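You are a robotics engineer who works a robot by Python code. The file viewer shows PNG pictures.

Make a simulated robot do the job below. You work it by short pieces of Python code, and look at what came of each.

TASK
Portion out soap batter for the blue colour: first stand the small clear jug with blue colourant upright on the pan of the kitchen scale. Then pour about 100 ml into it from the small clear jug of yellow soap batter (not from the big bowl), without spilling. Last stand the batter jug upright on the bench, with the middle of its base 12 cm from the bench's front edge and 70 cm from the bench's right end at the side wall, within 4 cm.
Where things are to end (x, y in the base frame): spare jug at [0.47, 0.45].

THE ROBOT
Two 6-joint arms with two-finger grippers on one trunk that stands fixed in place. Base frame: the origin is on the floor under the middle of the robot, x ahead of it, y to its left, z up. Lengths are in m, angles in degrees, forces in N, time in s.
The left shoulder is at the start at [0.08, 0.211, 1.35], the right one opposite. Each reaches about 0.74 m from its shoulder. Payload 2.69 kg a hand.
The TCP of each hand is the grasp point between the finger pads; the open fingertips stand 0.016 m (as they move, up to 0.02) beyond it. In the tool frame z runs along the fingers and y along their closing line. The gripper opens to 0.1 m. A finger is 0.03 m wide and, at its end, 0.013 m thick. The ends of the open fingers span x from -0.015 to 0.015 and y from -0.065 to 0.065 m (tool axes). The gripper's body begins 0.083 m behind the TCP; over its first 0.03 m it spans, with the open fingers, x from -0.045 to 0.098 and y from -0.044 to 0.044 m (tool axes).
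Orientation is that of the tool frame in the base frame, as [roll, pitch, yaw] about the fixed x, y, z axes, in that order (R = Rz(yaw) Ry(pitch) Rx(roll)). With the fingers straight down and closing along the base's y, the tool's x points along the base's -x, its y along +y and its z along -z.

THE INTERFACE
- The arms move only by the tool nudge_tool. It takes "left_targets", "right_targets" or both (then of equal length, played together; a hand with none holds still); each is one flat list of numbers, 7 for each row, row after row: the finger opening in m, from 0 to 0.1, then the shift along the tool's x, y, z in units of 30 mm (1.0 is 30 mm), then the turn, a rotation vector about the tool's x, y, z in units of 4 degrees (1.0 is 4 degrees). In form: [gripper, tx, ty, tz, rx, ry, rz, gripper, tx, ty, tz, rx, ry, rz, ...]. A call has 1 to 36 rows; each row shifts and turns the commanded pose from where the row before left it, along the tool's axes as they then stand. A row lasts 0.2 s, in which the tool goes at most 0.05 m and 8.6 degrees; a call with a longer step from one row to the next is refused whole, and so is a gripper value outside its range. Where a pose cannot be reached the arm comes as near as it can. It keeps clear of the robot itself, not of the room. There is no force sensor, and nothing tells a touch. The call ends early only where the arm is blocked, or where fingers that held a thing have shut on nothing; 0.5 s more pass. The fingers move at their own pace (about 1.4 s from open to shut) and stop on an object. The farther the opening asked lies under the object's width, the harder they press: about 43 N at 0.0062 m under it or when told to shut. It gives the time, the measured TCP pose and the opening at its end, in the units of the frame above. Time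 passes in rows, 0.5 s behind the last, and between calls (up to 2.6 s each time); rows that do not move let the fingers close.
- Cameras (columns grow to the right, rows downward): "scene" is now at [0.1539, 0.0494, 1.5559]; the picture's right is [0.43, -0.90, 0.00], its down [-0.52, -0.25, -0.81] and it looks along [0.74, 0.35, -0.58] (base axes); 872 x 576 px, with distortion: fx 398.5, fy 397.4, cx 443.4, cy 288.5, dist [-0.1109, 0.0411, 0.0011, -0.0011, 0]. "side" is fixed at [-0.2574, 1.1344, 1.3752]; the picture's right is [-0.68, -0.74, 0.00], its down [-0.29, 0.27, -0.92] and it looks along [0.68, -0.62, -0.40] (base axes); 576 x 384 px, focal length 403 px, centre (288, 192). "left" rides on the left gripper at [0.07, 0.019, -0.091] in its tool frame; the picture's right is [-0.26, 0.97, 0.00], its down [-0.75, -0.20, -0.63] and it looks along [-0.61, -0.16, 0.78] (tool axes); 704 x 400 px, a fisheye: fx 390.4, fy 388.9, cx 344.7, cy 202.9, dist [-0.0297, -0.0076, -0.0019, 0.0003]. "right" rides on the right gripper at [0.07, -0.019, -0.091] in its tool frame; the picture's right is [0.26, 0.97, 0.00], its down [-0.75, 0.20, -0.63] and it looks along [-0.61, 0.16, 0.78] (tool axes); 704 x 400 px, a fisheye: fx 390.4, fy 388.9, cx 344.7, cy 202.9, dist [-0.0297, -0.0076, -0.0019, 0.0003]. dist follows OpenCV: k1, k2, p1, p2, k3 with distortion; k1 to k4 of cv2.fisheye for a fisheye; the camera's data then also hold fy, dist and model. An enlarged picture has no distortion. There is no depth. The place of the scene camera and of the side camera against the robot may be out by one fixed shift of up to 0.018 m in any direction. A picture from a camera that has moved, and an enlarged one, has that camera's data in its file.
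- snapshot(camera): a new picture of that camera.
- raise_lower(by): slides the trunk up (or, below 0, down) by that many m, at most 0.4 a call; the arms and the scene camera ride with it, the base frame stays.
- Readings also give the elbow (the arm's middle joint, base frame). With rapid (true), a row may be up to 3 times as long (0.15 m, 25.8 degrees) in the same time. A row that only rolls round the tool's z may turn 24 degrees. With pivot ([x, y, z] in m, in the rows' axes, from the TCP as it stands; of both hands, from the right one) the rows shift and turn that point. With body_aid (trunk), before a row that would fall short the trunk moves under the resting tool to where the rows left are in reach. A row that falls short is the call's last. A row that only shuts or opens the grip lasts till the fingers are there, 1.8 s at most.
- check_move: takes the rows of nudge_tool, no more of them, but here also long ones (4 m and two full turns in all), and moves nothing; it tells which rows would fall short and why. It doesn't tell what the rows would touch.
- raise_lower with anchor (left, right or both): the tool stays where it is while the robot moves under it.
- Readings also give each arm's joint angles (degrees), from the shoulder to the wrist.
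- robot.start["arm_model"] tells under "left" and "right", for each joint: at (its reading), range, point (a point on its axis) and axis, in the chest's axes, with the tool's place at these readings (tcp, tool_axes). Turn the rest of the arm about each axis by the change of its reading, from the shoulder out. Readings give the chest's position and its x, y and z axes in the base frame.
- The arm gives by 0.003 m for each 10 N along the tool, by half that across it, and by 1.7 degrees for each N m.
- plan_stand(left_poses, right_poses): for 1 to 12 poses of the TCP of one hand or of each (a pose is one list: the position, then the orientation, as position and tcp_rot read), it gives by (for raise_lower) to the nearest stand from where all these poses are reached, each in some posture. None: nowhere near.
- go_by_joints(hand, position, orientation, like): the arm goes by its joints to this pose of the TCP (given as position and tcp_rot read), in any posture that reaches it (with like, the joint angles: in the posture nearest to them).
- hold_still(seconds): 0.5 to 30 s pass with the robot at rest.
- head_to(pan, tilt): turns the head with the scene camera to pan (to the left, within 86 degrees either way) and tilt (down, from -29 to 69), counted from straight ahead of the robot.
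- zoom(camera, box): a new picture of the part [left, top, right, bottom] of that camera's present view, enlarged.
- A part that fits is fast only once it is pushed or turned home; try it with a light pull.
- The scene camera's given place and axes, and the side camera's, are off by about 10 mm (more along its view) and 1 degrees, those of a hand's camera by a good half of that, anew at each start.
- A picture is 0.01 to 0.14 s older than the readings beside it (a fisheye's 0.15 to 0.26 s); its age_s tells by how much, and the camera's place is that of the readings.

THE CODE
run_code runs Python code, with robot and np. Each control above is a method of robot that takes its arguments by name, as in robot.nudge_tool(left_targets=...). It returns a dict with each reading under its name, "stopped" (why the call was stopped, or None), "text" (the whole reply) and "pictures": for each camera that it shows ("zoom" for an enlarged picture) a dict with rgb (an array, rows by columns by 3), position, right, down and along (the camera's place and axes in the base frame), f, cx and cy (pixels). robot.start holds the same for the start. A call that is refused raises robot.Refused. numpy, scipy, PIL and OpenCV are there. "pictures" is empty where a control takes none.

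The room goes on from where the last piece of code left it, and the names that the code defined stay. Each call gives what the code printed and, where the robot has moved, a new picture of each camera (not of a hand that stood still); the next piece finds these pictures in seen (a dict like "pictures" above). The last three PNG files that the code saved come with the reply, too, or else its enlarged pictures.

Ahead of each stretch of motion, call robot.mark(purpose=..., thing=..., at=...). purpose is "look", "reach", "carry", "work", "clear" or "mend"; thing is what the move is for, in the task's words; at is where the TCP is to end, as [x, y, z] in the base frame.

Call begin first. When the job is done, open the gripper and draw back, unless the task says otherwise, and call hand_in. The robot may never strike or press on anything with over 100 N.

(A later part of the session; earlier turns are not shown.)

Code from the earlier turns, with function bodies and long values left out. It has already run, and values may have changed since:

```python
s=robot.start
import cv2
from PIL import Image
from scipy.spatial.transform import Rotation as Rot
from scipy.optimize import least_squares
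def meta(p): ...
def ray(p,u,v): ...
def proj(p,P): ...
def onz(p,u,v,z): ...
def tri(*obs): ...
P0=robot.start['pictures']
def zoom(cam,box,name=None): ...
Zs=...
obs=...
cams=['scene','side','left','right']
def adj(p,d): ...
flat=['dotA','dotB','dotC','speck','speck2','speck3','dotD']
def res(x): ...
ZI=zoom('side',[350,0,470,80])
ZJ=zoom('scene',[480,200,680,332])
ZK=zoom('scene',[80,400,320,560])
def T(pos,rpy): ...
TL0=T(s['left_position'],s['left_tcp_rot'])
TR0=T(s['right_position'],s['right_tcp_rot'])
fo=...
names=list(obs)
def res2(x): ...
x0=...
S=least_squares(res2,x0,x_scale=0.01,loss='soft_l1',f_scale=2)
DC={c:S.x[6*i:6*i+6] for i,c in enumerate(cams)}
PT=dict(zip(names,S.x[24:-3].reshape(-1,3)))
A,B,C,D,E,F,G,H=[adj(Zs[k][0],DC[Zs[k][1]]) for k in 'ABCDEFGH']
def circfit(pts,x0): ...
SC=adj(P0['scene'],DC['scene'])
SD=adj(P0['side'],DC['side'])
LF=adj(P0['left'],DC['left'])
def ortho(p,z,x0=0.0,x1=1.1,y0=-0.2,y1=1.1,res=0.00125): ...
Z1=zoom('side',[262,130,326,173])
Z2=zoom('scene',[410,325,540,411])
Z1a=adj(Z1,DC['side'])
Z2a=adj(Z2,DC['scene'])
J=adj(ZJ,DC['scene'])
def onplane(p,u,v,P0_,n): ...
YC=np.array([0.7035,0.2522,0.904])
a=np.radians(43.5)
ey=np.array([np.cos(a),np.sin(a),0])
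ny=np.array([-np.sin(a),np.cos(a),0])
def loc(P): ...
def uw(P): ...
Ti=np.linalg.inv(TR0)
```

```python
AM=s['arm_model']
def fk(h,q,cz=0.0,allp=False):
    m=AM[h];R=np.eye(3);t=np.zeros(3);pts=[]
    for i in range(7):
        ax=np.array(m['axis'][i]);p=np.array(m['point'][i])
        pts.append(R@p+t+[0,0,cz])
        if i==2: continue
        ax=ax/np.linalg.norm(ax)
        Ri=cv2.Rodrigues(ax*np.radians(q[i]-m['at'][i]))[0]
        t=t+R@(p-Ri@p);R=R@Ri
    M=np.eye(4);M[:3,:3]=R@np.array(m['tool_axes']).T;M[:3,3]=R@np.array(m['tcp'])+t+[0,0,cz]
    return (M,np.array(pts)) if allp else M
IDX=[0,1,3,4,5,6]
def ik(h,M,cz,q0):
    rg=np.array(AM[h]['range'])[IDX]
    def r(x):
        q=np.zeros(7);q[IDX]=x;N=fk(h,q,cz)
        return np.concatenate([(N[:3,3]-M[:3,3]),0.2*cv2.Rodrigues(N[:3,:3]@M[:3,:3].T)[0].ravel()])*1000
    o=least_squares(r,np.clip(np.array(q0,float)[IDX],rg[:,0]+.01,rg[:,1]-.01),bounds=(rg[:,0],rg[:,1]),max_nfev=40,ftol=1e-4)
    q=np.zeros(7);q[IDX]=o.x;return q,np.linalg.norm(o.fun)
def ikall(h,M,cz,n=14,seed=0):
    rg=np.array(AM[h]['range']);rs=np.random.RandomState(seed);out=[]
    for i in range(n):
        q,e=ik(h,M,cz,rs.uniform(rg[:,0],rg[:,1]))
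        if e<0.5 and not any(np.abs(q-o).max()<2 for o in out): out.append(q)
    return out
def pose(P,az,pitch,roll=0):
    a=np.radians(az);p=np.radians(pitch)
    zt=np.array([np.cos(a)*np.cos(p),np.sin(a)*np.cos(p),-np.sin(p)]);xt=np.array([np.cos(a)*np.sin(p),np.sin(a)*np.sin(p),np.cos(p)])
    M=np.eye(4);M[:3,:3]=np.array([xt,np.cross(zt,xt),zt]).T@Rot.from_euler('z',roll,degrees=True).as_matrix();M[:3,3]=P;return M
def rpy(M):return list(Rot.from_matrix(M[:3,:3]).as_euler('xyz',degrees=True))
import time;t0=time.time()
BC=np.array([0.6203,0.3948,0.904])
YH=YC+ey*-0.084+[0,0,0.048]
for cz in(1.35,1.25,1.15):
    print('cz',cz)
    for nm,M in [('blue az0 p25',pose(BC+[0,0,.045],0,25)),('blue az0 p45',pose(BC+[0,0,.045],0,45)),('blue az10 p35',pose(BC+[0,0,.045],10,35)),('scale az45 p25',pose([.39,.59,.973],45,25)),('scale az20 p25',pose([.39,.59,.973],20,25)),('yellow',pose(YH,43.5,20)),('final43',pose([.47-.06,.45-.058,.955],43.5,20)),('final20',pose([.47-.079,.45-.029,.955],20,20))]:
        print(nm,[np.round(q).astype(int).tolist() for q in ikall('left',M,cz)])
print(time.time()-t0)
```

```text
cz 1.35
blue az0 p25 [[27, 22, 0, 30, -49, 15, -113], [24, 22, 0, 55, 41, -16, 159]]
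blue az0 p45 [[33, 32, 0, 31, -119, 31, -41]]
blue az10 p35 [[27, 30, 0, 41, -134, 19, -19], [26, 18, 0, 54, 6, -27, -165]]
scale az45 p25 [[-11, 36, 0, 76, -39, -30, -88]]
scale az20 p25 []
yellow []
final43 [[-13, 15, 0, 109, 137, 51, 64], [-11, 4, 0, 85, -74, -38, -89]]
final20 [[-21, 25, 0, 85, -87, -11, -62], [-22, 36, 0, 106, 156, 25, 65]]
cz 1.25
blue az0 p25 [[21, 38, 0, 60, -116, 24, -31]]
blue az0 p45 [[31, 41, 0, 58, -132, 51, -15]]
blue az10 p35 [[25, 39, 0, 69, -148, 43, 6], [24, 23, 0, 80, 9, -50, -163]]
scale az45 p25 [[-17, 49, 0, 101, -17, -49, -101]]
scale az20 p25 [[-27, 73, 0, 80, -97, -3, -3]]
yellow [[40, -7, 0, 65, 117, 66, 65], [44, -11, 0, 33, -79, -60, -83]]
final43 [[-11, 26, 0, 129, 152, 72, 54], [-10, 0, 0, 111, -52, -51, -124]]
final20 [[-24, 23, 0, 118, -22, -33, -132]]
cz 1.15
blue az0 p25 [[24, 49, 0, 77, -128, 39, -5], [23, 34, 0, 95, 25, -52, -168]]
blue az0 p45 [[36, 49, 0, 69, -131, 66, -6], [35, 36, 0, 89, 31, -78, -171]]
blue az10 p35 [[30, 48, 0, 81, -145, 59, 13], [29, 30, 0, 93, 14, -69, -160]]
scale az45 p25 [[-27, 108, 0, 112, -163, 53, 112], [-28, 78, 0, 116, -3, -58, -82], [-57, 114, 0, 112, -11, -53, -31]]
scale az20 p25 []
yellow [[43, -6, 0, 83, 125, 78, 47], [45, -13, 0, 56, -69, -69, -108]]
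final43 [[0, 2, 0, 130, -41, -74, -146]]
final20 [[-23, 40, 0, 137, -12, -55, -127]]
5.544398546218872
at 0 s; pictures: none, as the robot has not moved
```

```python
def Tz(P,az,tilt=0):
    M=np.eye(4);M[:3,:3]=Rot.from_euler('ZY',[az,tilt],degrees=True).as_matrix();M[:3,3]=P;return M
LIP=np.array([0.054,0,0.083])
def jug_lip(L,az,tilt):
    M=Tz([0,0,0],az,tilt);M[:3,3]=np.array(L)-M[:3,:3]@LIP;return M
def interp(M1,M2,t):
    M=np.eye(4);M[:3,3]=M1[:3,3]*(1-t)+M2[:3,3]*t
    M[:3,:3]=M1[:3,:3]@Rot.from_rotvec(t*Rot.from_matrix(M1[:3,:3].T@M2[:3,:3]).as_rotvec()).as_matrix();return M
def smin(h,q):
    M=fk(h,q);Jm=[]
    for i in IDX:
        q2=np.array(q,float);q2[i]+=0.1;N=fk(h,q2)
        Jm.append(np.concatenate([N[:3,3]-M[:3,3],0.2*cv2.Rodrigues(N[:3,:3]@M[:3,:3].T)[0].ravel()])/np.radians(.1))
    return np.linalg.svd(np.array(Jm))[1][-1]
def follow(h,Ms,cz,q0,n=6,verbose=False):
    q=np.array(q0,float);rg=np.array(AM[h]['range'])[IDX];worst=[0,999,9,0];Q=[]
    q,e=ik(h,Ms[0],cz,q);worst[0]=e;Q.append(q)
    if verbose: print(np.round(q).astype(int),round(e,1),round(smin(h,q),3))
    for a_,b_ in zip(Ms[:-1],Ms[1:]):
        for t in np.linspace(0,1,n+1)[1:]:
            q2,e=ik(h,interp(a_,b_,t),cz,q)
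            worst=[max(worst[0],e),min(worst[1],(q2[IDX]-rg[:,0]).min(),(rg[:,1]-q2[IDX]).min()),min(worst[2],smin(h,q2)),max(worst[3],np.abs(q2-q).max())];q=q2
        Q.append(q)
        if verbose: print(np.round(q).astype(int),round(e,1),round(smin(h,q),3),'elbow',np.round(fk(h,q,cz,True)[1][3],2),'wrist',np.round(fk(h,q,cz,True)[1][5],2))
    return np.round(worst,3),Q
PAN=np.array([0.388,0.588,0.928])
def ypath(p,azp,azf):
    Gy=pose([-0.084,0,0.048],0,p)
    dp=np.array([np.cos(np.radians(azp)),np.sin(np.radians(azp)),0])
    js=[Tz(YC,43.5),Tz(YC+[-0.01,0,0.04],43.5),jug_lip(PAN-dp*0.06+[0,0,0.13],azp,0),jug_lip(PAN-dp*0.025+[0,0,0.12],azp,35),jug_lip(PAN-dp*0.018+[0,0,0.11],azp,66),jug_lip(PAN-dp*0.025+[0,0,0.12],azp,35),jug_lip(PAN-dp*0.06+[0,0,0.13],azp,0),Tz([.47,.45,.95],azf),Tz([.47,.45,.907],azf)]
    return [j@Gy for j in js]
for cz in (1.32,1.28,1.24):
  for p in (20,30):
    for q0 in ([44,-11,0,33,-79,-60,-83],[40,-7,0,65,117,66,65]):
      for azp in (45,70,95):
        w,Q=follow('left',ypath(p,azp,azp-10),cz,q0,n=4)
        print(cz,p,q0[4],azp,w,np.round(Q[0]).astype(int),np.round(Q[4]).astype(int))
```

```text
1.32 20 -79 45 [49.778  0.     0.    68.062] [ 51  -8   0   2 -90 -55 -55] [ -17  115    0  108  108  -69 -121]
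1.32 20 -79 70 [25.745  0.     0.005 63.818] [ 51  -8   0   2 -90 -55 -55] [  0  98   0 115  93 -87 -85]
1.32 20 -79 95 [79.959  0.     0.005 83.638] [ 51  -8   0   2 -90 -55 -55] [  22   73    0  106   77 -115  -63]
1.32 20 117 45 [111.702   0.      0.004  89.343] [ 52  -7   0  28 107  59  94] [-52 136   0  76 164 -58 172]
1.32 20 117 70 [213.101   0.      0.027  29.623] [ 52  -7   0  28 107  59  94] [ 10  40   0 120 164 115  62]
1.32 20 117 95 [142.14    0.      0.017 101.508] [ 52  -7   0  28 107  59  94] [ 84  50   0   2 164 111  55]
1.32 30 -79 45 [47.561  0.     0.    67.605] [ 55  -8   0   2 -75 -52 -65] [ -20  118    0  102  120  -70 -131]
1.32 30 -79 70 [33.647  0.     0.019 59.103] [ 55  -8   0   2 -75 -52 -65] [  8  91   0 105  99 -97 -92]
1.32 30 -79 95 [74.705  0.     0.025 85.025] [ 55  -8   0   2 -75 -52 -65] [  22   76    0   98   86 -111  -67]
1.32 30 117 45 [109.209   0.      0.004  80.935] [ 46  -4   0  45 126  62  74] [-53 138   0  74 164 -65 172]
1.32 30 117 70 [242.76    0.      0.043  28.948] [ 46  -4   0  45 126  62  74] [ 13  38   0 114 164 115  60]
1.32 30 117 95 [169.552   0.      0.017  99.329] [ 46  -4   0  45 126  62  74] [ 85  52   0   2 164 115  49]
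1.28 20 -79 45 [61.517  0.     0.    64.089] [ 47 -10   0  20 -84 -58 -71] [  -9  116    0  105  112  -78 -123]
1.28 20 -79 70 [142.533   0.      0.     86.249] [ 47 -10   0  20 -84 -58 -71] [  1 108   0 113 103 -84 -88]
1.28 20 -79 95 [102.596   0.      0.027 100.362] [ 47 -10   0  20 -84 -58 -71] [  25   79    0  106   84 -115  -61]
1.28 20 117 45 [153.88    0.      0.    126.906] [ 41  -7   0  56 114  63  73] [-49 138   0  68 164 -70 172]
1.28 20 117 70 [230.541   0.      0.041  26.506] [ 41  -7   0  56 114  63  73] [ 13  43   0 120 164 115  62]
1.28 20 117 95 [160.228   0.      0.017  99.677] [ 41  -7   0  56 114  63  73] [ 89  54   0   2 164 115  51]
1.28 30 -79 45 [60.663  0.     0.    65.357] [ 46 -10   0  30 -67 -59 -88] [ -12  118    0   99  121  -80 -131]
1.28 30 -79 70 [124.005   0.      0.     82.828] [ 46 -10   0  30 -67 -59 -88] [  12   96    0  103  105 -100  -92]
1.28 30 -79 95 [ 96.143   0.      0.032 101.   ] [ 46 -10   0  30 -67 -59 -88] [  28   79    0   97   91 -115  -65]
1.28 30 117 45 [148.721   0.      0.    120.559] [ 43  -4   0  60 130  69  63] [-51 140   0  66 164 -76 172]
1.28 30 117 70 [230.927   0.      0.017 125.435] [ 43  -4   0  60 130  69  63] [ 87  60   0   2 164 115  17]
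1.28 30 117 95 [160.304   0.      0.017 105.747] [ 43  -4   0  60 130  69  63] [ 89  56   0   2 164 115  47]
1.24 20 -79 45 [75.617  0.     0.    66.327] [ 43 -11   0  36 -78 -61 -86] [  -1  116    0  102  114  -87 -124]
1.24 20 -79 70 [120.668   0.      0.    113.987] [ 43 -11   0  36 -78 -61 -86] [  6 111   0 110 108 -89 -89]
1.24 20 -79 95 [123.206   0.      0.017 114.297] [ 43 -11   0  36 -78 -61 -86] [  28   85    0  106   90 -115  -60]
1.24 20 117 45 [208.436   0.      0.001 153.495] [ 40  -7   0  68 118  67  63] [-47 140   0  59 164 -81 172]
1.24 20 117 70 [251.2     0.      0.043  24.943] [ 40  -7   0  68 118  67  63] [ 28  -8   0 144  80 115 -11]
1.24 20 117 95 [251.41    0.      0.056  12.857] [ 40  -7   0  68 118  67  63] [ 27  -6   0 144  88 115  20]
1.24 30 -79 45 [73.41   0.     0.    64.462] [ 45 -11   0  42 -62 -65 -99] [  -4  118    0   96  122  -89 -131]
1.24 30 -79 70 [103.78    0.      0.    114.945] [ 45 -11   0  42 -62 -65 -99] [  19   97    0  101  108 -107  -91]
1.24 30 -79 95 [128.32    0.      0.021 113.96 ] [ 45 -11   0  42 -62 -65 -99] [  31   84    0   97   96 -115  -64]
1.24 30 117 45 [203.226   0.      0.001 150.541] [ 42  -3   0  69 132  74  56] [-50 142   0  58 164 -86 172]
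1.24 30 117 70 [277.154   0.      0.041  25.64 ] [ 42  -3   0  69 132  74  56] [ 31 -12   0 144  74 115 -18]
1.24 30 117 95 [279.439   0.      0.055  14.021] [ 42  -3   0  69 132  74  56] [ 28  -9   0 144  88 115  22]
at 0 s; pictures: none, as the robot has not moved
```

```python
def fkb(Q,h='left'):
    m=AM[h];n=len(Q);R=np.tile(np.eye(3),(n,1,1));t=np.zeros((n,3));pts=[];axs=[]
    for k,i in enumerate(IDX):
        ax=np.array(m['axis'][i]);ax=ax/np.linalg.norm(ax);p=np.array(m['point'][i])
        pts.append(R@p+t);axs.append(R@ax)
        th=np.radians(Q[:,k]-m['at'][i])[:,None,None]
        K=np.array([[0,-ax[2],ax[1]],[ax[2],0,-ax[0]],[-ax[1],ax[0],0]])
        Ri=np.eye(3)+np.sin(th)*K+(1-np.cos(th))*(K@K)
        t=t+np.einsum('nij,nj->ni',R,p-Ri@p);R=R@Ri
    U,_,Vt=np.linalg.svd(np.array(m['tool_axes']).T)
    P=R@np.array(m['tcp'])+t;Rt=R@(U@Vt)
    pts=np.stack(pts,1);axs=np.stack(axs,1)
    Jm=np.concatenate([np.cross(axs,P[:,None]-pts),0.2*axs],2).transpose(0,2,1)
    return P,Rt,Jm,pts
RG=np.array(AM['left']['range'])[IDX]
def ikb(Ms,czs,Q,it=40):
    Q=Q.copy();Pd=Ms[:,:3,3]-np.outer(czs,[0,0,1])
    for k in range(it):
        P,Rt,Jm,_=fkb(Q)
        e=np.concatenate([Pd-P,0.2*Rot.from_matrix(Ms[:,:3,:3]@Rt.transpose(0,2,1)).as_rotvec()],1)
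        en=np.linalg.norm(e,axis=1)
        lam=(0.3*en**2+1e-8)[:,None,None]
        dq=np.linalg.solve(Jm.transpose(0,2,1)@Jm+lam*np.eye(6),np.einsum('nij,ni->nj',Jm,e)[...,None])[...,0]
        Q+=np.degrees(dq)
    return (Q+180)%360-180,en,np.linalg.svd(Jm,compute_uv=False)[:,-1]*np.sign(np.linalg.det(Jm))
def sols(Ms,czs,n=40):
    Ms=np.array(Ms);czs=np.broadcast_to(czs,len(Ms));rs=np.random.RandomState(0)
    Q,e,sm=ikb(np.repeat(Ms,n,0),np.repeat(czs,n),rs.uniform(RG[:,0],RG[:,1],(n*len(Ms),6)))
    out=[]
    for i in range(len(Ms)):
        o=[]
        for j in range(i*n,i*n+n):
            if e[j]<2e-4 and (Q[j]>=RG[:,0]).all() and (Q[j]<=RG[:,1]).all() and not any(np.abs(Q[j]-a).max()<2 for a,_ in o): o.append((Q[j],sm[j]))
        out.append(sorted(o,key=lambda a:a[0][3]))
    return out
def show(o): return ' | '.join(str(np.round(q).astype(int).tolist())+' %.3f'%m for q,m in o)
t0=time.time()
for p in (20,):
  Gy=pose([-0.084,0,0.048],0,p)
  for cz in (1.38,1.28):
    for azp in (0,20,45,70,95):
        dp=np.array([np.cos(np.radians(azp)),np.sin(np.radians(azp)),0])
        tl=(0,20,40,52,64)
        o=sols([jug_lip(PAN-dp*0.02+[0,0,0.115],azp,t)@Gy for t in tl],cz)
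        print('p',p,'cz',cz,'az',azp)
        for t,a in zip(tl,o):print('   ',t,show(a))
print(time.time()-t0)
```

```text
p 20 cz 1.38 az 0
    0 [-36, 48, 61, 5, 46, -137] -0.043
    20 [-56, 88, 79, -155, -30, 59] 0.041 | [-58, 73, 92, 27, 20, -140] -0.011
    40 
    52 
    64 
p 20 cz 1.38 az 20
    0 [-45, 54, 82, -126, -26, 10] 0.045 | [-48, 53, 109, 106, 24, 131] -0.031
    20 [-61, 78, 99, -78, -17, -16] 0.018 | [-63, 95, 122, 146, 36, 133] -0.040
    40 
    52 
    64 
p 20 cz 1.38 az 45
    0 [-35, 20, 99, -68, -35, -75] 0.039 | [-36, 38, 122, 142, 53, 86] -0.073
    20 [-35, 31, 130, -16, -64, -116] 0.069
    40 
    52 
    64 
p 20 cz 1.38 az 70
    0 [-12, 3, 91, -70, -64, -88] 0.074 | [-14, 15, 117, 129, 79, 72] -0.079
    20 [-7, 8, 117, -38, -90, -117] 0.082
    40 [1, 69, 118, -139, 102, 91] -0.060
    52 [1, 80, 106, -117, 93, 85] -0.053 | [-53, 143, 101, -71, 26, 90] 0.040 | [-2, 65, 130, 51, -109, -79] 0.037 | [-49, 136, 127, 61, -35, -41] -0.048
    64 [4, 83, 90, -103, 92, 71] -0.051 | [-51, 133, 90, -45, 39, 55] 0.046 | [-1, 82, 118, 77, -94, -83] 0.037 | [-45, 142, 114, 115, -29, -90] -0.017
p 20 cz 1.38 az 95
    0 [17, 4, 59, -64, -92, -74] 0.075 | [15, 12, 86, 121, 102, 83] -0.085
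    20 [18, 9, 86, -42, -106, -94] 0.105
    40 
    52 [22, 61, 91, -137, 115, 96] -0.078
    64 [22, 69, 80, -119, 107, 90] -0.070 | [-61, 147, 80, -22, 40, 68] 0.056
p 20 cz 1.28 az 0
    0 [-58, 83, 73, -137, -50, 42] 0.052 | [-61, 72, 95, 51, 39, -163] -0.026
    20 
    40 
    52 
    64 
p 20 cz 1.28 az 20
    0 [-64, 75, 100, -91, -39, -6] 0.050
    20 
    40 
    52 
    64 
p 20 cz 1.28 az 45
    0 [-39, 26, 126, -43, -50, -101] 0.053 | [-39, 64, 142, 157, 77, 95] -0.059
    20 
    40 
    52 
    64 
p 20 cz 1.28 az 70
    0 [-9, 3, 115, -61, -76, -112] 0.080 | [-11, 27, 137, 139, 100, 60] -0.056
    20 
    40 [9, 88, 120, -117, 103, 97] -0.037 | [-31, 142, 115, -93, 46, 114] 0.047 | [-27, 125, 142, 62, -66, -42] -0.031
    52 [5, 100, 105, -98, 91, 86] -0.021 | [-17, 122, 103, -81, 64, 85] 0.023
    64 [11, 96, 88, -90, 98, 70] -0.027 | [-20, 121, 87, -63, 70, 63] 0.029
p 20 cz 1.28 az 95
    0 [18, 6, 82, -65, -102, -95] 0.097 | [16, 16, 108, 118, 113, 62] -0.092
    20 
    40 
    52 
    64 [-42, 141, 77, -36, 60, 75] 0.057
0.4472086429595947
at 0 s; pictures: none, as the robot has not moved
```

```python
for cz in (1.35,1.28,1.2):
  for p in (15,30):
    print('== cz',cz,'p',p)
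    L=[('blue',pose(BC+[0,0,.045],0,p)),('yel',pose(YC+[0,0,.04],-46.5,p))]+[('pan%d'%a,pose(PAN+[0,0,.045],a,p)) for a in(-20,0,20,45)]+[('fin%d'%a,pose([.47,.45,.947],a,p)) for a in(-40,-20,0,30)]
    for (nm,_),a in zip(L,sols([m for _,m in L],cz)):print('   ',nm,show(a))
print(sols([TL0],1.348))
```

```text
== cz 1.35 p 15
    blue [30, 19, 23, -14, 24, -149] -0.024 | [23, 26, 52, 95, -10, 109] 0.007
    yel 
    pan-20 
    pan0 [-5, 43, 39, -11, 46, -129] -0.034
    pan20 [-14, 54, 61, -154, -17, 34] 0.035 | [-17, 50, 83, 111, 10, 125] -0.017
    pan45 [-11, 36, 65, -75, -28, -53] 0.032 | [-13, 46, 89, 145, 39, 92] -0.063
    fin-40 
    fin-20 [7, 34, 33, -34, 54, -127] -0.036 | [4, 46, 55, 139, -43, 76] 0.035
    fin0 [-4, 27, 62, -19, 19, -136] -0.044 | [-7, 36, 84, 96, -7, 120] 0.006
    fin30 [-4, 23, 65, -95, -21, -53] 0.027 | [-5, 29, 90, 141, 30, 73] -0.050
== cz 1.35 p 30
    blue [27, 26, 30, -73, 16, -88] -0.020 | [25, 22, 56, 34, -23, 166] 0.037
    yel 
    pan-20 
    pan0 [-10, 50, 50, -32, 34, -105] -0.054 | [-14, 62, 72, 127, -21, 111] 0.021
    pan20 [-16, 47, 67, -42, 4, -85] -0.014 | [-17, 45, 80, 8, -9, -137] 0.023
    pan45 [-12, 37, 81, -24, -35, -102] 0.049
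    fin-40 [37, 47, 5, 110, -76, 66] -0.026 | [17, 48, 43, 112, -65, 86] 0.024
    fin-20 [3, 40, 47, -57, 42, -101] -0.052 | [-1, 46, 78, 96, -34, 121] 0.034
    fin0 [-4, 37, 64, -72, 17, -75] -0.026
    fin30 [-2, 18, 82, -29, -32, -123] 0.042
== cz 1.28 p 15
    blue [20, 25, 50, -51, 11, -106] -0.022 | [18, 23, 71, 32, -15, 171] 0.030
    yel 
    pan-20 [3, 65, 33, 154, -69, 75] 0.021
    pan0 [-18, 53, 66, -2, 30, -126] -0.042
    pan20 [-23, 63, 74, -124, -13, 15] 0.026 | [-25, 67, 96, 139, 19, 112] -0.036
    pan45 [-16, 41, 86, -47, -36, -79] 0.042 | [-17, 59, 103, 159, 50, 90] -0.081
    fin-40 [18, 44, 18, -48, 80, -122] -0.020 | [12, 54, 48, 134, -68, 82] 0.033
    fin-20 [-3, 42, 59, -37, 41, -111] -0.062 | [-5, 55, 80, 134, -29, 95] 0.033
    fin0 [-10, 35, 79, -35, 10, -111] -0.028
    fin30 [-6, 21, 86, -54, -27, -99] 0.029 | [-7, 38, 104, 157, 41, 65] -0.074
== cz 1.28 p 30
    blue [23, 36, 54, -116, 26, -34] -0.028
    yel 
    pan-20 [-3, 60, 36, -38, 63, -105] -0.036 | [-7, 72, 58, 142, -51, 94] 0.043
    pan0 [-20, 61, 67, -29, 25, -94] -0.053 | [-23, 76, 87, 130, -12, 124] 0.010
    pan20 [-24, 66, 77, -84, 3, -23] -0.005 | [-24, 57, 93, 3, -16, -119] 0.034
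    pan45 [-15, 46, 99, -12, -48, -106] 0.073
    fin-40 [11, 50, 40, -60, 68, -103] -0.047 | [7, 57, 70, 114, -58, 105] 0.048
    fin-20 [-3, 49, 65, -62, 38, -82] -0.056 | [-6, 54, 94, 86, -32, 143] 0.035
    fin0 [-8, 50, 80, -98, 19, -34] -0.022 | [-9, 40, 102, 31, -31, -170] 0.059
    fin30 [-3, 22, 100, -17, -48, -134] 0.071
== cz 1.2 p 15
    blue [18, 39, 66, -108, 16, -36] -0.018
    yel 
    pan-20 [-12, 65, 49, -15, 61, -110] -0.037
    pan0 [-31, 86, 75, -151, -29, 58] 0.041 | [-35, 75, 94, 55, 18, -162] -0.009
    pan20 [-34, 77, 85, -87, -18, -8] 0.023 | [-36, 90, 109, 144, 33, 129] -0.048
    pan45 [-20, 53, 104, -29, -49, -89] 0.061
    fin-40 [6, 53, 49, -42, 68, -104] -0.050 | [3, 66, 71, 141, -56, 95] 0.054
    fin-20 [-9, 53, 77, -37, 32, -97] -0.066 | [-11, 69, 97, 136, -18, 109] 0.019
    fin0 [-14, 51, 90, -64, 4, -66] -0.014 | [-14, 45, 107, 15, -16, -150] 0.046
    fin30 [-6, 24, 107, -30, -43, -124] 0.057
== cz 1.2 p 30
    blue [24, 45, 70, -128, 39, -11] -0.045
    yel 
    pan-20 [-16, 73, 55, -27, 55, -97] -0.040 | [-18, 88, 68, 160, -47, 96] 0.044
    pan0 
    pan20 [-38, 83, 93, -38, -10, -51] 0.003
    pan45 [-20, 92, 107, -160, 52, 92] -0.055 | [-21, 64, 112, 0, -58, -97] 0.057
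    fin-40 [6, 60, 57, -57, 65, -88] -0.059 | [2, 70, 84, 121, -52, 117] 0.056
    fin-20 [-7, 62, 78, -62, 35, -66] -0.056 | [-11, 69, 106, 83, -27, 162] 0.032
    fin0 [-10, 69, 93, -111, 21, 0] -0.023 | [-12, 53, 114, 29, -37, -153] 0.069
    fin30 [0, 29, 116, -8, -66, -136] 0.084
[[(array([  30.9243,  125.1889,  135.5527,  -43.4387,   87.9126, -135.6069]), np.float64(0.03576773312040711))]]
at 0 s; pictures: none, as the robot has not moved
```

```python
for az in (-46.5,-36,-28):
  for p in (10,25):
    czs=(1.25,1.2,1.15,1.1,1.05)
    o=sols([pose(YC+[0,0,.04],az,p)]*len(czs),czs)
    for cz,a in zip(czs,o):print(az,p,cz,show(a))
def track(Ms,cz,n=30):
    # all continuous branches along dense list of poses
    Ms=np.array(Ms);czs=np.broadcast_to(cz,len(Ms))
    o=sols(Ms[:1],czs[:1],n)[0]
    if not o:return []
    Q=np.array([q for q,_ in o]);Hs=[Q];SM=[np.array([m for _,m in o])];ok=np.ones(len(Q),bool)
    for M,c in zip(Ms[1:],czs[1:]):
        Q2,e,sm=ikb(np.repeat(M[None],len(Q),0),np.repeat(c,len(Q)),Q,it=7)
        ok&=(e<5e-4)&(np.abs(Q2-Q).max(1)<25)&(Q2>=RG[:,0]).all(1)&(Q2<=RG[:,1]).all(1)
        if not ok.any():return []
        Q=Q2;Hs.append(Q);SM.append(sm)
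    Hs=np.array(Hs);SM=np.array(SM)
    return [dict(Q=Hs[:,i],sm=np.abs(SM[:,i]).min(),sg=np.sign(SM[:,i]),mg=min((Hs[:,i]-RG[:,0]).min(),(RG[:,1]-Hs[:,i]).min()),step=np.abs(np.diff(Hs[:,i],axis=0)).max()) for i in range(len(Q)) if ok[i]]
t0=time.time();RES=[]
for p in (0,10,20,35,50):
  Gy=pose([-0.084,0,0.05],0,p)
  for cz in (1.38,1.3,1.2):
    for azp in range(-40,181,20):
        dp=np.array([np.cos(np.radians(azp)),np.sin(np.radians(azp)),0])
        for r in track([jug_lip(PAN-dp*0.02+[0,0,0.115],azp,t)@Gy for t in range(66,20,-4)],cz):
            if r['sm']>0.02 and r['mg']>4: print(p,cz,azp,'sm %.3f mg %.0f step %.0f'%(r['sm'],r['mg'],r['step']),np.round(r['Q'][0]).astype(int),np.round(r['Q'][-1]).astype(int))
print(time.time()-t0)
```

```text
-46.5 10 1.25 
-46.5 10 1.2 
-46.5 10 1.15 
-46.5 10 1.1 [54, 34, 45, 97, -59, 112] 0.025 | [73, 34, 5, 103, -66, 88] -0.028
-46.5 10 1.05 [61, 33, 16, -73, 65, -93] -0.023 | [55, 36, 55, 92, -60, 124] 0.036
-46.5 25 1.25 
-46.5 25 1.2 
-46.5 25 1.15 [59, 31, 36, 80, -64, 115] 0.016 | [70, 31, 13, 84, -63, 101] -0.016
-46.5 25 1.1 [58, 33, 49, 76, -67, 128] 0.033
-46.5 25 1.05 [67, 36, 15, -93, 68, -81] -0.022 | [61, 35, 54, 75, -71, 135] 0.040
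-36 10 1.25 
-36 10 1.2 [47, 28, 40, 100, -45, 101] 0.017 | [61, 29, 10, 112, -52, 79] -0.020
-36 10 1.15 [48, 26, 23, -67, 49, -101] -0.031 | [43, 29, 59, 86, -45, 122] 0.035
-36 10 1.1 [47, 30, 35, -75, 48, -85] -0.043 | [44, 31, 68, 78, -47, 135] 0.044
-36 10 1.05 [49, 33, 42, -81, 49, -74] -0.049 | [46, 33, 74, 74, -50, 145] 0.050
-36 25 1.25 
-36 25 1.2 [54, 27, 11, -82, 49, -96] -0.018 | [47, 26, 51, 69, -51, 129] 0.036
-36 25 1.15 [51, 30, 28, -92, 52, -77] -0.038 | [47, 27, 62, 64, -56, 140] 0.049
-36 25 1.1 [53, 34, 36, -98, 55, -66] -0.046 | [49, 30, 68, 62, -61, 148] 0.057
-36 25 1.05 [56, 36, 40, -101, 59, -58] -0.051 | [53, 32, 71, 61, -66, 153] 0.062
-28 10 1.25 
-28 10 1.2 [44, 21, 24, -59, 38, -110] -0.030 | [39, 24, 59, 80, -34, 122] 0.030
-28 10 1.15 [41, 25, 38, -73, 37, -89] -0.040 | [38, 25, 70, 67, -37, 139] 0.041
-28 10 1.1 [42, 29, 47, -84, 38, -73] -0.043 | [40, 26, 77, 60, -42, 150] 0.050
-28 10 1.05 [45, 33, 53, -92, 40, -59] -0.046 | [43, 28, 82, 56, -47, 159] 0.057
-28 25 1.25 [51, 22, 8, -74, 38, -103] -0.013 | [44, 21, 49, 63, -40, 131] 0.033
-28 25 1.2 [45, 26, 31, -93, 40, -76] -0.036 | [42, 22, 62, 54, -47, 145] 0.050
-28 25 1.15 [46, 30, 41, -102, 45, -60] -0.045 | [43, 24, 70, 50, -53, 153] 0.061
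-28 25 1.1 [48, 33, 48, -108, 50, -50] -0.051 | [46, 26, 75, 49, -59, 160] 0.068
-28 25 1.05 [52, 36, 51, -111, 55, -42] -0.057 | [50, 28, 78, 49, -64, 165] 0.073
20 1.38 -20 sm 0.021 mg 25 step 11 [-12  92  54 -78  80 -61] [ -20   67   27  -32   75 -114]
35 1.38 -20 sm 0.030 mg 16 step 9 [   9   84   51 -109   99  -57] [ -27   74   42  -41   64 -100]
35 1.38 -20 sm 0.021 mg 14 step 12 [   2   84   82   78 -101  152] [-32  87  63 142 -52  99]
35 1.38 60 sm 0.041 mg 12 step 9 [  9  80  71 -95 103  45] [ -13   69  124 -147   89   87]
35 1.38 60 sm 0.025 mg 8 step 13 [   4   84  101   95  -98 -107] [ -13   31  132    1 -103 -112]
50 1.38 120 sm 0.050 mg 5 step 6 [ 27  68  45 -96  96  89] [  37   44   60 -159  109  105]
50 1.2 80 sm 0.035 mg 7 step 10 [-55 137  43  -5 103  34] [-27 140 102 -64  54  93]
3.59733247756958
at 0 s; pictures: none, as the robot has not moved
```

```python
def dense(Ms,dp=0.02,da=4):
    out=[Ms[0]]
    for a_,b_ in zip(Ms[:-1],Ms[1:]):
        n=int(np.ceil(max(np.linalg.norm(a_[:3,3]-b_[:3,3])/dp,np.degrees(Rot.from_matrix(a_[:3,:3].T@b_[:3,:3]).magnitude())/da,1)))
        out+=[interp(a_,b_,t) for t in np.linspace(0,1,n+1)[1:]]
    return out
def dirv(a):return np.array([np.cos(np.radians(a)),np.sin(np.radians(a)),0])
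def ypathB(phi,p,azt,azf):
    Gy=pose([0,0,0.042],phi,p);azp=azt-phi;dp=dirv(azp)
    js=[Tz(YC,43.5),Tz(YC+[-0.01,0,0.04],43.5),jug_lip(PAN-dp*0.08+[0,0,0.15],azp,0),jug_lip(PAN-dp*0.025+[0,0,0.125],azp,38),jug_lip(PAN-dp*0.018+[0,0,0.115],azp,66),jug_lip(PAN-dp*0.025+[0,0,0.125],azp,38),jug_lip(PAN-dp*0.08+[0,0,0.15],azp,0),Tz([.47,.45,.96],azf-phi),Tz([.47,.45,.907],azf-phi)]
    return [j@Gy for j in js]
t0=time.time()
for cz in (1.15,1.1,1.05):
  for p in (12,25):
    for azt in (-35,-20,-10,0,20,45):
        Ms=dense(ypathB(-82,p,azt,min(azt,-20) if azt<10 else azt));k=int(np.argmin([M[2,0] for M in Ms]))
        for r in track(Ms,cz):
            print('Y',cz,p,azt,'sm %.3f mg %.0f step %.0f'%(r['sm'],r['mg'],r['step']),np.round(r['Q'][0]).astype(int),np.round(r['Q'][k]).astype(int),np.round(r['Q'][-1]).astype(int))
for cz in (1.15,1.1,1.05):
  for p in (15,30,45):
    for azt in (-20,0,20,45):
        Ms=dense([pose(BC+[0,0,.045],0,p),pose(BC+[-.01,0,.1],0,p),pose(PAN+[0,0,.075],azt,p),pose(PAN+[0,0,.045],azt,p)])
        for r in track(Ms,cz):
            print('B',cz,p,azt,'sm %.3f mg %.0f step %.0f'%(r['sm'],r['mg'],r['step']),np.round(r['Q'][0]).astype(int),np.round(r['Q'][-1]).astype(int))
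print(time.time()-t0)
```

```text
B 1.15 15 -20 sm 0.018 mg 34 step 15 [  20   46   76 -124   24  -11] [ -21   74   60   -4   55 -110]
B 1.15 15 45 sm 0.026 mg 4 step 8 [  19   32   94   20  -37 -168] [-24  66 113 -20 -57 -84]
B 1.15 30 -20 sm 0.000 mg 26 step 15 [  26   50   76 -129   46   -4] [-25  83  63 -13  51 -97]
B 1.15 45 -20 sm 0.000 mg 2 step 20 [  36   49   69 -131   66   -6] [ -64  115   74   32   46 -117]
3.5318386554718018
at 0 s; pictures: none, as the robot has not moved
```

```python
t0=time.time()
for p in (12,25):
  Gy=pose([0,0,0.042],-82,p)
  for cz in (1.38,1.3,1.2,1.1):
    for azt in range(-40,101,15):
        azp=azt+82;dp=dirv(azp)
        for r in track([jug_lip(PAN-dp*0.02+[0,0,0.12],azp,t)@Gy for t in range(66,-1,-6)],cz):
            if r['sm']>0.015 and r['mg']>2: print(p,cz,azt,'sm %.3f mg %.0f step %.0f'%(r['sm']*r['sg'][0],r['mg'],r['step']),np.round(r['Q'][0]).astype(int),np.round(r['Q'][-1]).astype(int))
print(time.time()-t0)
```

```text
12 1.38 -25 sm 0.022 mg 6 step 8 [ -1  66  38 154 -87 138] [ -3  56  34 157 -74  63]
12 1.38 -10 sm -0.049 mg 40 step 8 [-17  53  57 -18  61 -53] [ -16   41   56  -12   47 -132]
12 1.38 5 sm -0.029 mg 19 step 10 [-24  51  78  -6  32 -60] [ -20   36   78   10   19 -153]
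12 1.38 20 sm 0.025 mg 15 step 11 [ -23   64   84 -149  -16  102] [ -17   44   71 -130  -17    1]
12 1.38 35 sm -0.051 mg 8 step 10 [-20  60 105 152  26 159] [-12  40  95 139  34  87]
12 1.38 50 sm 0.031 mg 48 step 9 [-11  35  86 -54 -28 -16] [ -2  25  65 -74 -38 -66]
12 1.38 50 sm -0.068 mg 7 step 8 [-12  53 104 157  43 148] [ -4  34  91 137  49  84]
12 1.38 65 sm 0.051 mg 44 step 6 [ -2  29  82 -52 -44 -22] [  9  21  54 -70 -52 -68]
12 1.38 65 sm -0.073 mg 11 step 7 [ -3  46 100 153  58 144] [  7  30  81 132  63  86]
12 1.38 80 sm 0.043 mg 31 step 5 [  9  26  71 -55 -57 -19] [ 23  21  33 -68 -63 -61]
12 1.38 80 sm -0.058 mg 18 step 6 [  7  40  92 146  70 144] [ 20  28  62 128  72  92]
12 1.3 -25 sm -0.039 mg 34 step 7 [-15  66  50 -18  81 -47] [ -20   55   57  -14   62 -122]
12 1.3 -10 sm -0.041 mg 33 step 7 [-31  68  78   1  49 -55] [ -28   53   82    1   32 -132]
12 1.3 5 sm 0.038 mg 21 step 8 [ -36   87   85 -143  -34  113] [ -28   66   85 -139  -19   27]
12 1.3 35 sm 0.019 mg 39 step 16 [-24  57 102 -44 -22  -8] [-15  35  92 -52 -31 -86]
12 1.3 50 sm 0.054 mg 38 step 8 [-12  43 106 -30 -42 -35] [ -5  28  88 -52 -47 -92]
12 1.3 65 sm 0.069 mg 45 step 7 [ -1  36  99 -35 -57 -38] [  6  24  77 -55 -61 -90]
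12 1.3 80 sm 0.071 mg 43 step 6 [  9  31  88 -42 -68 -35] [ 18  24  61 -57 -72 -83]
12 1.3 80 sm -0.085 mg 5 step 7 [  8  51 104 159  82 139] [ 16  35  84 138  84  78]
12 1.3 95 sm 0.045 mg 33 step 5 [ 20  30  72 -47 -77 -29] [ 33  24  35 -56 -79 -72]
12 1.3 95 sm -0.059 mg 15 step 6 [ 19  45  91 149  90 139] [ 30  33  62 133  89  85]
12 1.2 -40 sm -0.021 mg 4 step 7 [  1  75  29 -27 111 -41] [ -19   70   51  -13   82 -115]
12 1.2 -25 sm 0.023 mg 7 step 9 [ -37  103   62 -157  -79  136] [ -39   93   73 -154  -58   58]
12 1.2 50 sm 0.041 mg 23 step 12 [-15  66 121 -13 -58 -29] [  -3   37  109  -33  -65 -110]
12 1.2 65 sm 0.073 mg 29 step 8 [  3  49 115 -19 -75 -46] [   9   31   97  -41  -75 -108]
12 1.2 80 sm 0.087 mg 31 step 6 [ 15  41 102 -30 -83 -48] [  20   29   80  -47  -84 -102]
12 1.2 95 sm 0.074 mg 25 step 5 [ 25  37  85 -39 -89 -44] [ 31  30  59 -50 -90 -93]
12 1.2 95 sm -0.080 mg 4 step 6 [ 24  56 100 160 101 131] [ 29  42  82 140 102  70]
12 1.1 65 sm 0.037 mg 21 step 10 [ 10  68 122   0 -88 -43] [  17   41  109  -29  -91 -120]
12 1.1 80 sm 0.071 mg 18 step 7 [ 26  51 108 -18 -96 -56] [  27   37   91  -40  -95 -116]
12 1.1 95 sm 0.084 mg 17 step 5 [ 36  45  90 -32 -98 -56] [  37   36   70  -46  -98 -108]
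25 1.38 -10 sm -0.035 mg 33 step 8 [ -5  56  37 -33  82 -48] [ -20   47   65  -27   34 -115]
25 1.38 -10 sm 0.036 mg 9 step 8 [ -7  68  54 154 -72 147] [-22  63  80 152 -24  85]
25 1.38 5 sm -0.029 mg 44 step 12 [-17  55  63 -22  51 -44] [ -21   42   78  -25   10 -113]
25 1.38 65 sm 0.041 mg 46 step 10 [ -7  35  87 -37 -33 -29] [  8  23  67 -45 -56 -90]
25 1.38 80 sm 0.058 mg 45 step 8 [  2  31  80 -42 -47 -26] [ 20  22  49 -47 -65 -80]
25 1.38 95 sm -0.031 mg 8 step 8 [ 10  44  87 154  71 146] [ 35  33  40 144  76  94]
25 1.3 -25 sm -0.021 mg 9 step 10 [  5  65  24 -40 106 -47] [ -25   63   66  -21   51 -112]
25 1.3 -10 sm -0.043 mg 34 step 8 [-18  68  59 -19  70 -41] [ -32   61   86  -13   23 -113]
25 1.3 50 sm 0.041 mg 35 step 13 [-19  55 105 -19 -29 -31] [  -3   31   98  -27  -59 -112]
25 1.3 65 sm 0.067 mg 39 step 9 [ -8  45 105 -20 -48 -39] [   8   27   86  -34  -70 -105]
25 1.3 80 sm 0.077 mg 37 step 7 [  2  38  97 -27 -61 -38] [ 19  26  70 -38 -78 -96]
25 1.3 95 sm 0.060 mg 32 step 6 [ 12  35  85 -35 -71 -34] [ 31  27  48 -40 -83 -85]
25 1.2 65 sm 0.045 mg 26 step 11 [ -9  67 118  -4 -62 -32] [  12   36  102  -23  -88 -115]
25 1.2 80 sm 0.072 mg 22 step 8 [  7  52 111 -12 -78 -43] [  23   33   86  -31  -93 -109]
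25 1.2 95 sm 0.080 mg 19 step 6 [ 18  44  98 -23 -86 -45] [  33   33   66  -35  -96 -100]
25 1.1 80 sm 0.041 mg 9 step 10 [ 15  68 117   6 -90 -42] [  32   41   93  -25 -106 -119]
25 1.1 95 sm 0.070 mg 9 step 7 [ 29  54 102 -13 -98 -52] [  41   39   73  -32 -106 -112]
2.1277029514312744
at 0 s; pictures: none, as the robot has not moved
```

```python
for cz in (1.16,1.12):
  for p in (20,28):
    for azg in (5,12):
      for azt in (55,70):
        Ms=dense([pose(BC+[0,0,.045],azg,p)@Tz([0,0,-.09],0),pose(BC+[0,0,.045],azg,p),pose(BC+[-.01,0,.1],azg+3,p),pose(PAN+[0,0,.075],azt,p),pose(PAN+[0,0,.045],azt,p),pose(PAN+[0,0,.045],azt,p)@Tz([0,0,-.08],0)])
        for r in track(Ms,cz):
            print('B',cz,p,azg,azt,'sm %.3f mg %.0f step %.0f'%(r['sm'],r['mg'],r['step']),np.round(r['Q'][0]).astype(int),np.round(r['Q'][5]).astype(int),np.round(r['Q'][-1]).astype(int))
for cz in (1.16,1.12,1.08):
  for phi in (-82,-86):
    Mg=Tz(YC,43.5)@pose([0,0,.039],phi,28)
    for r in track(dense([Mg@Tz([0,0,-.085],0),Mg]),cz):
        print('Yg',cz,phi,'sm %.3f mg %.0f step %.0f'%(r['sm'],r['mg'],r['step']),np.round(r['Q'][0]).astype(int),np.round(r['Q'][-1]).astype(int))
for cz in (1.22,1.26,1.3):
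  for azt in (-22,-15,-8):
    phi=-83;Gy=pose([0,0,0.039],phi,28);azp=azt-phi;dp=dirv(azp)
    js=[Tz(YC+[0,0,cz-1.12],43.5),jug_lip(PAN-dp*0.07+[0.02,0,0.165],azp-8,0),jug_lip(PAN-dp*0.025+[0,0,0.125],azp,38),jug_lip(PAN-dp*0.018+[0,0,0.115],azp,66),jug_lip(PAN-dp*0.025+[0,0,0.125],azp,38),jug_lip(PAN-dp*0.07+[0.02,0,0.165],azp-8,0),Tz([.47,.45,.96],-12-phi),Tz([.47,.45,.907],-12-phi)]
    Ms=dense([j@Gy for j in js]);k=int(np.argmin([M[2,0] for M in Ms]))
    for r in track(Ms,cz):
        print('Y',cz,azt,'sm %.3f mg %.0f step %.0f'%(r['sm'],r['mg'],r['step']),np.round(r['Q'][0]).astype(int),np.round(r['Q'][k]).astype(int),np.round(r['Q'][-1]).astype(int))
Z3=zoom('scene',[0,230,300,480]);Z4=zoom('scene',[480,0,720,260])
```

```text
B 1.16 20 5 55 sm 0.040 mg 9 step 6 [   6   36  118   12  -54 -153] [  21   29   93   13  -44 -163] [ -19   55  134  -17  -88 -100]
B 1.16 20 5 70 sm 0.068 mg 9 step 6 [   6   36  118   12  -54 -153] [  21   29   93   13  -44 -163] [   2   35  124  -32 -102 -117]
B 1.16 20 12 55 sm 0.040 mg 10 step 6 [  10   26  119    0  -62 -152] [  22   24   92    0  -47 -155] [ -19   55  134  -17  -88 -100]
B 1.16 20 12 70 sm 0.068 mg 13 step 6 [  10   26  119    0  -62 -152] [  22   24   92    0  -47 -155] [   2   35  124  -32 -102 -117]
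B 1.16 28 5 55 sm 0.008 mg 8 step 10 [  13   64  104 -137   51   28] [  25   48   80 -139   45    6] [ -27  124  129 -148   71  128]
B 1.16 28 5 55 sm 0.006 mg 6 step 7 [  12   40  119   20  -68 -152] [  24   31   94   17  -56 -164] [-28  82 138   5 -88 -76]
B 1.16 28 5 70 sm 0.047 mg 2 step 7 [  13   64  104 -137   51   28] [  25   48   80 -139   45    6] [   5   82  126 -157  109   91]
B 1.16 28 5 70 sm 0.052 mg 3 step 6 [  12   40  119   20  -68 -152] [  24   31   94   17  -56 -164] [   5   44  128  -16 -112 -114]
B 1.16 28 12 55 sm 0.008 mg 8 step 10 [  16   59  110 -149   63   37] [  26   46   84 -152   51   19] [ -27  124  129 -148   71  128]
B 1.16 28 12 55 sm 0.006 mg 6 step 8 [  16   31  120    8  -75 -152] [  25   26   93    6  -59 -157] [-28  82 138   5 -88 -76]
B 1.16 28 12 70 sm 0.047 mg 2 step 6 [  16   59  110 -149   63   37] [  26   46   84 -152   51   19] [   5   82  126 -157  109   91]
B 1.16 28 12 70 sm 0.052 mg 3 step 6 [  16   31  120    8  -75 -152] [  25   26   93    6  -59 -157] [   5   44  128  -16 -112 -114]
B 1.12 20 5 55 sm 0.007 mg 3 step 10 [  10   69  110 -144   45   39] [  24   51   85 -141   40   12] [ -27  127  134 -153   80  134]
B 1.12 20 5 55 sm 0.008 mg 4 step 12 [   9   41  122   15  -61 -148] [  23   32   98   15  -51 -161] [-26  78 140  -5 -93 -80]
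B 1.12 20 5 70 sm 0.053 mg 5 step 5 [   9   41  122   15  -61 -148] [  23   32   98   15  -51 -161] [   7   41  128  -27 -110 -120]
B 1.12 20 12 55 sm 0.007 mg 3 step 11 [  14   63  116 -155   59   45] [  25   48   90 -155   48   25] [ -27  127  134 -153   80  134]
B 1.12 20 12 55 sm 0.008 mg 4 step 14 [  14   31  123    3  -70 -150] [  24   27   97    3  -54 -155] [-26  78 140  -5 -93 -80]
B 1.12 20 12 70 sm 0.053 mg 5 step 6 [  14   31  123    3  -70 -150] [  24   27   97    3  -54 -155] [   7   41  128  -27 -110 -120]
B 1.12 28 5 70 sm 0.040 mg 6 step 6 [  17   70  106 -133   55   30] [  28   51   83 -138   51    9] [   9   90  125 -147  109   93]
B 1.12 28 12 70 sm 0.040 mg 6 step 5 [  21   64  111 -144   67   38] [  29   49   87 -149   57   20] [   9   90  125 -147  109   93]
Yg 1.16 -82 sm 0.028 mg 17 step 9 [ 41  41  50 -93  62 -63] [ 55  30  19 -93  54 -82]
Yg 1.16 -82 sm 0.044 mg 23 step 7 [ 38  39  81  71 -65 149] [ 50  28  56  66 -59 135]
Yg 1.16 -86 sm 0.032 mg 31 step 8 [ 41  40  74  77 -67 141] [ 54  29  47  71 -61 126]
Yg 1.12 -82 sm 0.038 mg 26 step 7 [ 44  44  53 -94  65 -57] [ 55  33  28 -97  57 -72]
Yg 1.12 -82 sm 0.051 mg 18 step 6 [ 41  41  84  71 -68 154] [ 51  29  61  64 -63 142]
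Yg 1.12 -86 sm 0.026 mg 15 step 9 [ 47  44  45 -91  68 -65] [ 60  33  17 -94  61 -82]
Yg 1.12 -86 sm 0.042 mg 26 step 6 [ 44  42  77  77 -70 146] [ 55  30  55  69 -65 134]
Yg 1.08 -82 sm 0.044 mg 31 step 6 [ 47  46  54 -95  68 -52] [  57   35   33 -100   61  -65]
Yg 1.08 -82 sm 0.056 mg 14 step 5 [ 44  44  85  72 -71 158] [ 54  31  65  63 -67 147]
Yg 1.08 -86 sm 0.034 mg 22 step 7 [ 51  46  46 -93  71 -60] [ 61  35  24 -97  64 -73]
Yg 1.08 -86 sm 0.047 mg 22 step 5 [ 47  45  78  78 -73 150] [ 57  32  59  68 -69 140]
Y 1.3 -22 sm 0.024 mg 12 step 9 [ 56  33  26 -96  58 -74] [  4  64  26 -40 103 -46] [ -5  44  67 -62  29 -82]
Y 1.3 -15 sm 0.024 mg 24 step 15 [ 56  33  26 -96  58 -74] [ -8  65  45 -29  86 -41] [ -5  44  67 -62  29 -82]
at 0 s; pictures: 015_zoom.png, 016_zoom.png
```

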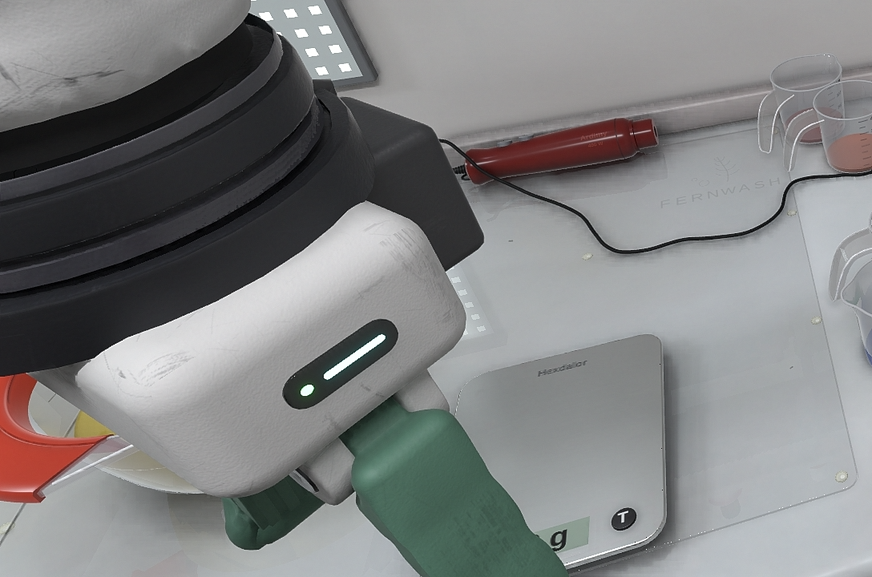

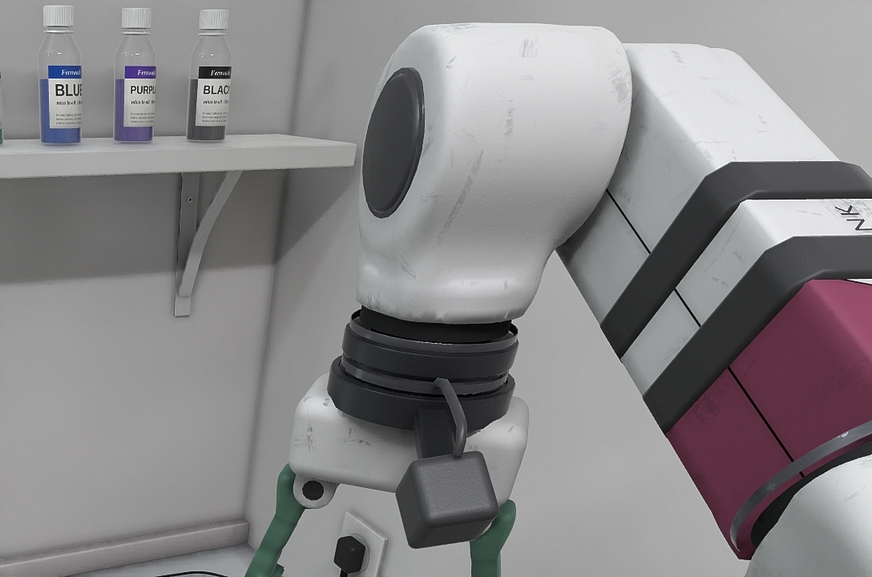

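```python
GC=np.array([0.7055,0.4314,0.904])
def sd_cyl(P,c,r,z0,z1):
    d=np.stack([np.linalg.norm(P[:,:2]-c[:2],axis=1)-r,np.maximum(z0-P[:,2],P[:,2]-z1)],1)
    return np.linalg.norm(np.maximum(d,0),axis=1)+np.minimum(d.max(1),0)
def sd_box(P,lo,hi):
    U=np.stack([(P[:,0]+P[:,1])/2**.5,(P[:,1]-P[:,0])/2**.5,P[:,2]],1)
    d=np.maximum(np.array(lo)-U,U-np.array(hi));return np.linalg.norm(np.maximum(d,0),axis=1)+np.minimum(d.max(1),0)
def world(blue):
    return {'bench':lambda P:sd_box(P,[.51,-.72,0],[1.15,2,.907]),'scale':lambda P:sd_box(P,[.576,.057,.9],[.794,.226,.931]),'bowl':lambda P:sd_cyl(P,np.array([.29,.85]),.135,.9,1.04),
     'green':lambda P:sd_cyl(P,GC,.045,.9,.989),'yellow':lambda P:sd_cyl(P,YC,.045,.9,.989),'blue':lambda P:sd_cyl(P,blue,.045,.9,blue[2]+.085)}
HS=np.array([[0,s_*y,z_,r] for s_ in(-1,1) for y,z_,r in[(.058,.008,.012),(.052,-.02,.012),(.045,-.05,.012),(.025,-.095,.03)]]+[[0,0,-.13,.045],[0,0,-.17,.05],[0,0,-.205,.055],[.075,.019,-.105,.03]])
def armclear(Q,cz,W):
    P,Rt,_,pts=fkb(np.atleast_2d(Q));P=P+[0,0,cz];pts=pts+[0,0,cz]
    hand=np.einsum('nij,kj->nki',Rt,HS[:,:3])+P[:,None]
    arm=np.concatenate([(pts[:,a]*(1-t)+pts[:,b]*t)[:,None] for a,b in((1,2),(2,3),(3,4)) for t in(0,.33,.66,1)],1)
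    return {k:(round(float((f(hand.reshape(-1,3)).reshape(len(P),-1)-HS[:,3]).min()),3),round(float(f(arm.reshape(-1,3)).min()-.055),3)) for k,f in W.items()}
def jpath(q0,q1,cz,W):
    Q=np.linspace(q0,q1,11);P,Rt,_,pts=fkb(Q);P=P+[0,0,cz]
    d=P[-1]-P[0];d/=np.linalg.norm(d)
    print('dev',np.linalg.norm(np.cross(P-P[0],d),axis=1).max().round(3),'sink',(min(P[0,2],P[-1,2])-P[:,2].min()).round(3));print(P[::2].round(3).tolist());print(armclear(np.linspace(q0,q1,41),cz,W))
def near(M,cz,q):
    o=sols([M],cz)[0];return min(o,key=lambda a:np.abs(a[0]-np.array(q)).sum())[0]
cz=1.14
q_s=np.array(s['left_joint angles'])[IDX]
Mb=pose(BC+[0,0,.046],8,20);Mbp=Mb@Tz([0.008,0,-.10],0)
qbp=near(Mbp,cz,[9,41,122,15,-61,-148]);print(qbp,Mbp[:3,3]);jpath(q_s,qbp,cz,world(BC))
Mp=pose(PAN+[0,0,.046],64,20);Mpr=Mp@Tz([0.03,0,-.085],0)
r=[r for r in track(dense([Mbp,Mb,pose(BC+[-.012,0,.1],10,20),pose(PAN+[0,0,.075],64,20),Mp,Mpr]),cz) if r['Q'][0][4]<0][0];print(r['sm'],r['mg'],r['step'],r['Q'][-1],armclear(r['Q'],cz,world(PAN)))
Mg=Tz(YC,43.5)@pose([0,0,.04],-82,25);Mgp=Mg@Tz([0,0,-.095],0)
qgp=near(Mgp,cz,[44,44,53,-94,65,-57]);print(qgp,Mgp[:3,3]);jpath(r['Q'][-1],qgp,cz,world(PAN))
r=[r for r in track(dense([Mgp,Mg]),cz) if r['Q'][0][4]>0][0];print(r['sm'],r['mg'],r['step'],r['Q'][-1],armclear(r['Q'],cz,world(PAN)))
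print(fkb(r['Q'][-1:])[3]+[0,0,cz],fkb(qbp[None])[3]+[0,0,cz])
```

```text
[   9.3626   36.0576  123.7249    9.1785  -63.842  -148.905 ] [0.53   0.3821 0.9917]
dev 0.267 sink 0.0
[[0.198, 0.254, 1.117], [0.257, 0.146, 1.162], [0.333, 0.133, 1.263], [0.436, 0.227, 1.3], [0.522, 0.345, 1.196], [0.53, 0.382, 0.992]]
{'bench': (0.07, 0.045), 'scale': (0.095, 0.089), 'bowl': (0.304, 0.204), 'green': (0.117, 0.282), 'yellow': (0.117, 0.286), 'blue': (0.045, 0.195)}
0.03784020134614711 6.90420293975906 5.151713740655964 [  -1.1031   53.2665  134.4344  -14.3471 -108.0958 -109.572 ] {'bench': (0.028, 0.004), 'scale': (0.028, 0.053), 'bowl': (0.088, 0.227), 'green': (0.032, 0.185), 'yellow': (0.053, 0.199), 'blue': (-0.025, 0.096)}
[ 38.8906  43.5401  54.0104 -88.7725  61.0034 -61.6954] [0.6361 0.3058 0.9841]
dev 0.182 sink 0.0
[[0.357, 0.525, 1.031], [0.455, 0.525, 1.109], [0.532, 0.482, 1.166], [0.6, 0.413, 1.161], [0.646, 0.348, 1.089], [0.636, 0.306, 0.984]]
{'bench': (0.062, 0.022), 'scale': (0.086, 0.023), 'bowl': (0.143, 0.231), 'green': (0.027, 0.134), 'yellow': (0.031, 0.186), 'blue': (0.02, 0.066)}
0.03445297169312239 22.846372981305734 8.545560830587164 [ 53.6136  31.1011  24.8464 -91.0222  54.6467 -79.6232] {'bench': (0.022, 0.03), 'scale': (0.12, 0.023), 'bowl': (0.285, 0.242), 'green': (0.032, 0.068), 'yellow': (-0.002, 0.092), 'blue': (0.106, 0.067)}
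[[[0.0698 0.1478 1.1401]
  [0.0851 0.2097 1.1475]
  [0.3262 0.3182 1.0309]
  [0.3926 0.3486 0.9977]
  [0.5581 0.3679 1.0306]
  [0.5972 0.3369 1.0074]]] [[[0.0698 0.1478 1.1401]
  [0.0729 0.2119 1.1404]
  [0.1443 0.3788 0.9156]
  [0.2183 0.364  0.9428]
  [0.3392 0.3554 1.0619]
  [0.3904 0.3626 1.043 ]]]
at 0 s; pictures: none, as the robot has not moved
```

```python
for cz in (1.2,1.15,1.11):
  for p in (28,35,42):
      for azt in (48,55,62):
        Mb=pose(BC+[0,0,.046],2,p);Mp=pose(PAN+[0,0,.046],azt,p)
        Ms=dense([Mb@Tz([0,0,-.09],0),Mb,pose(BC+[-.01,0,.1],4,p),pose(PAN+[0,0,.075],azt,p),Mp,Mp@Tz([0.02,0,-.075],0)])
        for r in track(Ms,cz):
          if r['Q'][0][4]>0:
            c=armclear(r['Q'],cz,world(PAN))
            print('B',cz,p,azt,'sm %.3f mg %.0f step %.0f'%(r['sm'],r['mg'],r['step']),np.round(r['Q'][5]).astype(int),np.round(r['Q'][-5]).astype(int),np.round(r['Q'][-1]).astype(int),c['bench'])
```

```text
B 1.2 28 55 sm 0.031 mg 0 step 7 [  23   44   72 -132   37   -6] [ -12   83  109 -164   69   89] [ -20  105  126 -154   76  111] (0.027, 0.055)
B 1.2 35 62 sm 0.035 mg 10 step 7 [  26   45   71 -133   47   -5] [  -5   81  105 -154   76   83] [  -8   99  118 -142   82   98] (0.026, 0.069)
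B 1.2 42 62 sm 0.023 mg 20 step 7 [  31   45   68 -134   56   -5] [  -4   84  100 -144   73   79] [ -11  106  111 -128   72   95] (0.026, 0.084)
B 1.15 28 62 sm 0.023 mg 9 step 8 [  25   49   78 -133   44    1] [  -6   89  110 -155   79   90] [  -9  108  124 -142   85  107] (0.027, 0.039)
at 0 s; pictures: none, as the robot has not moved
```

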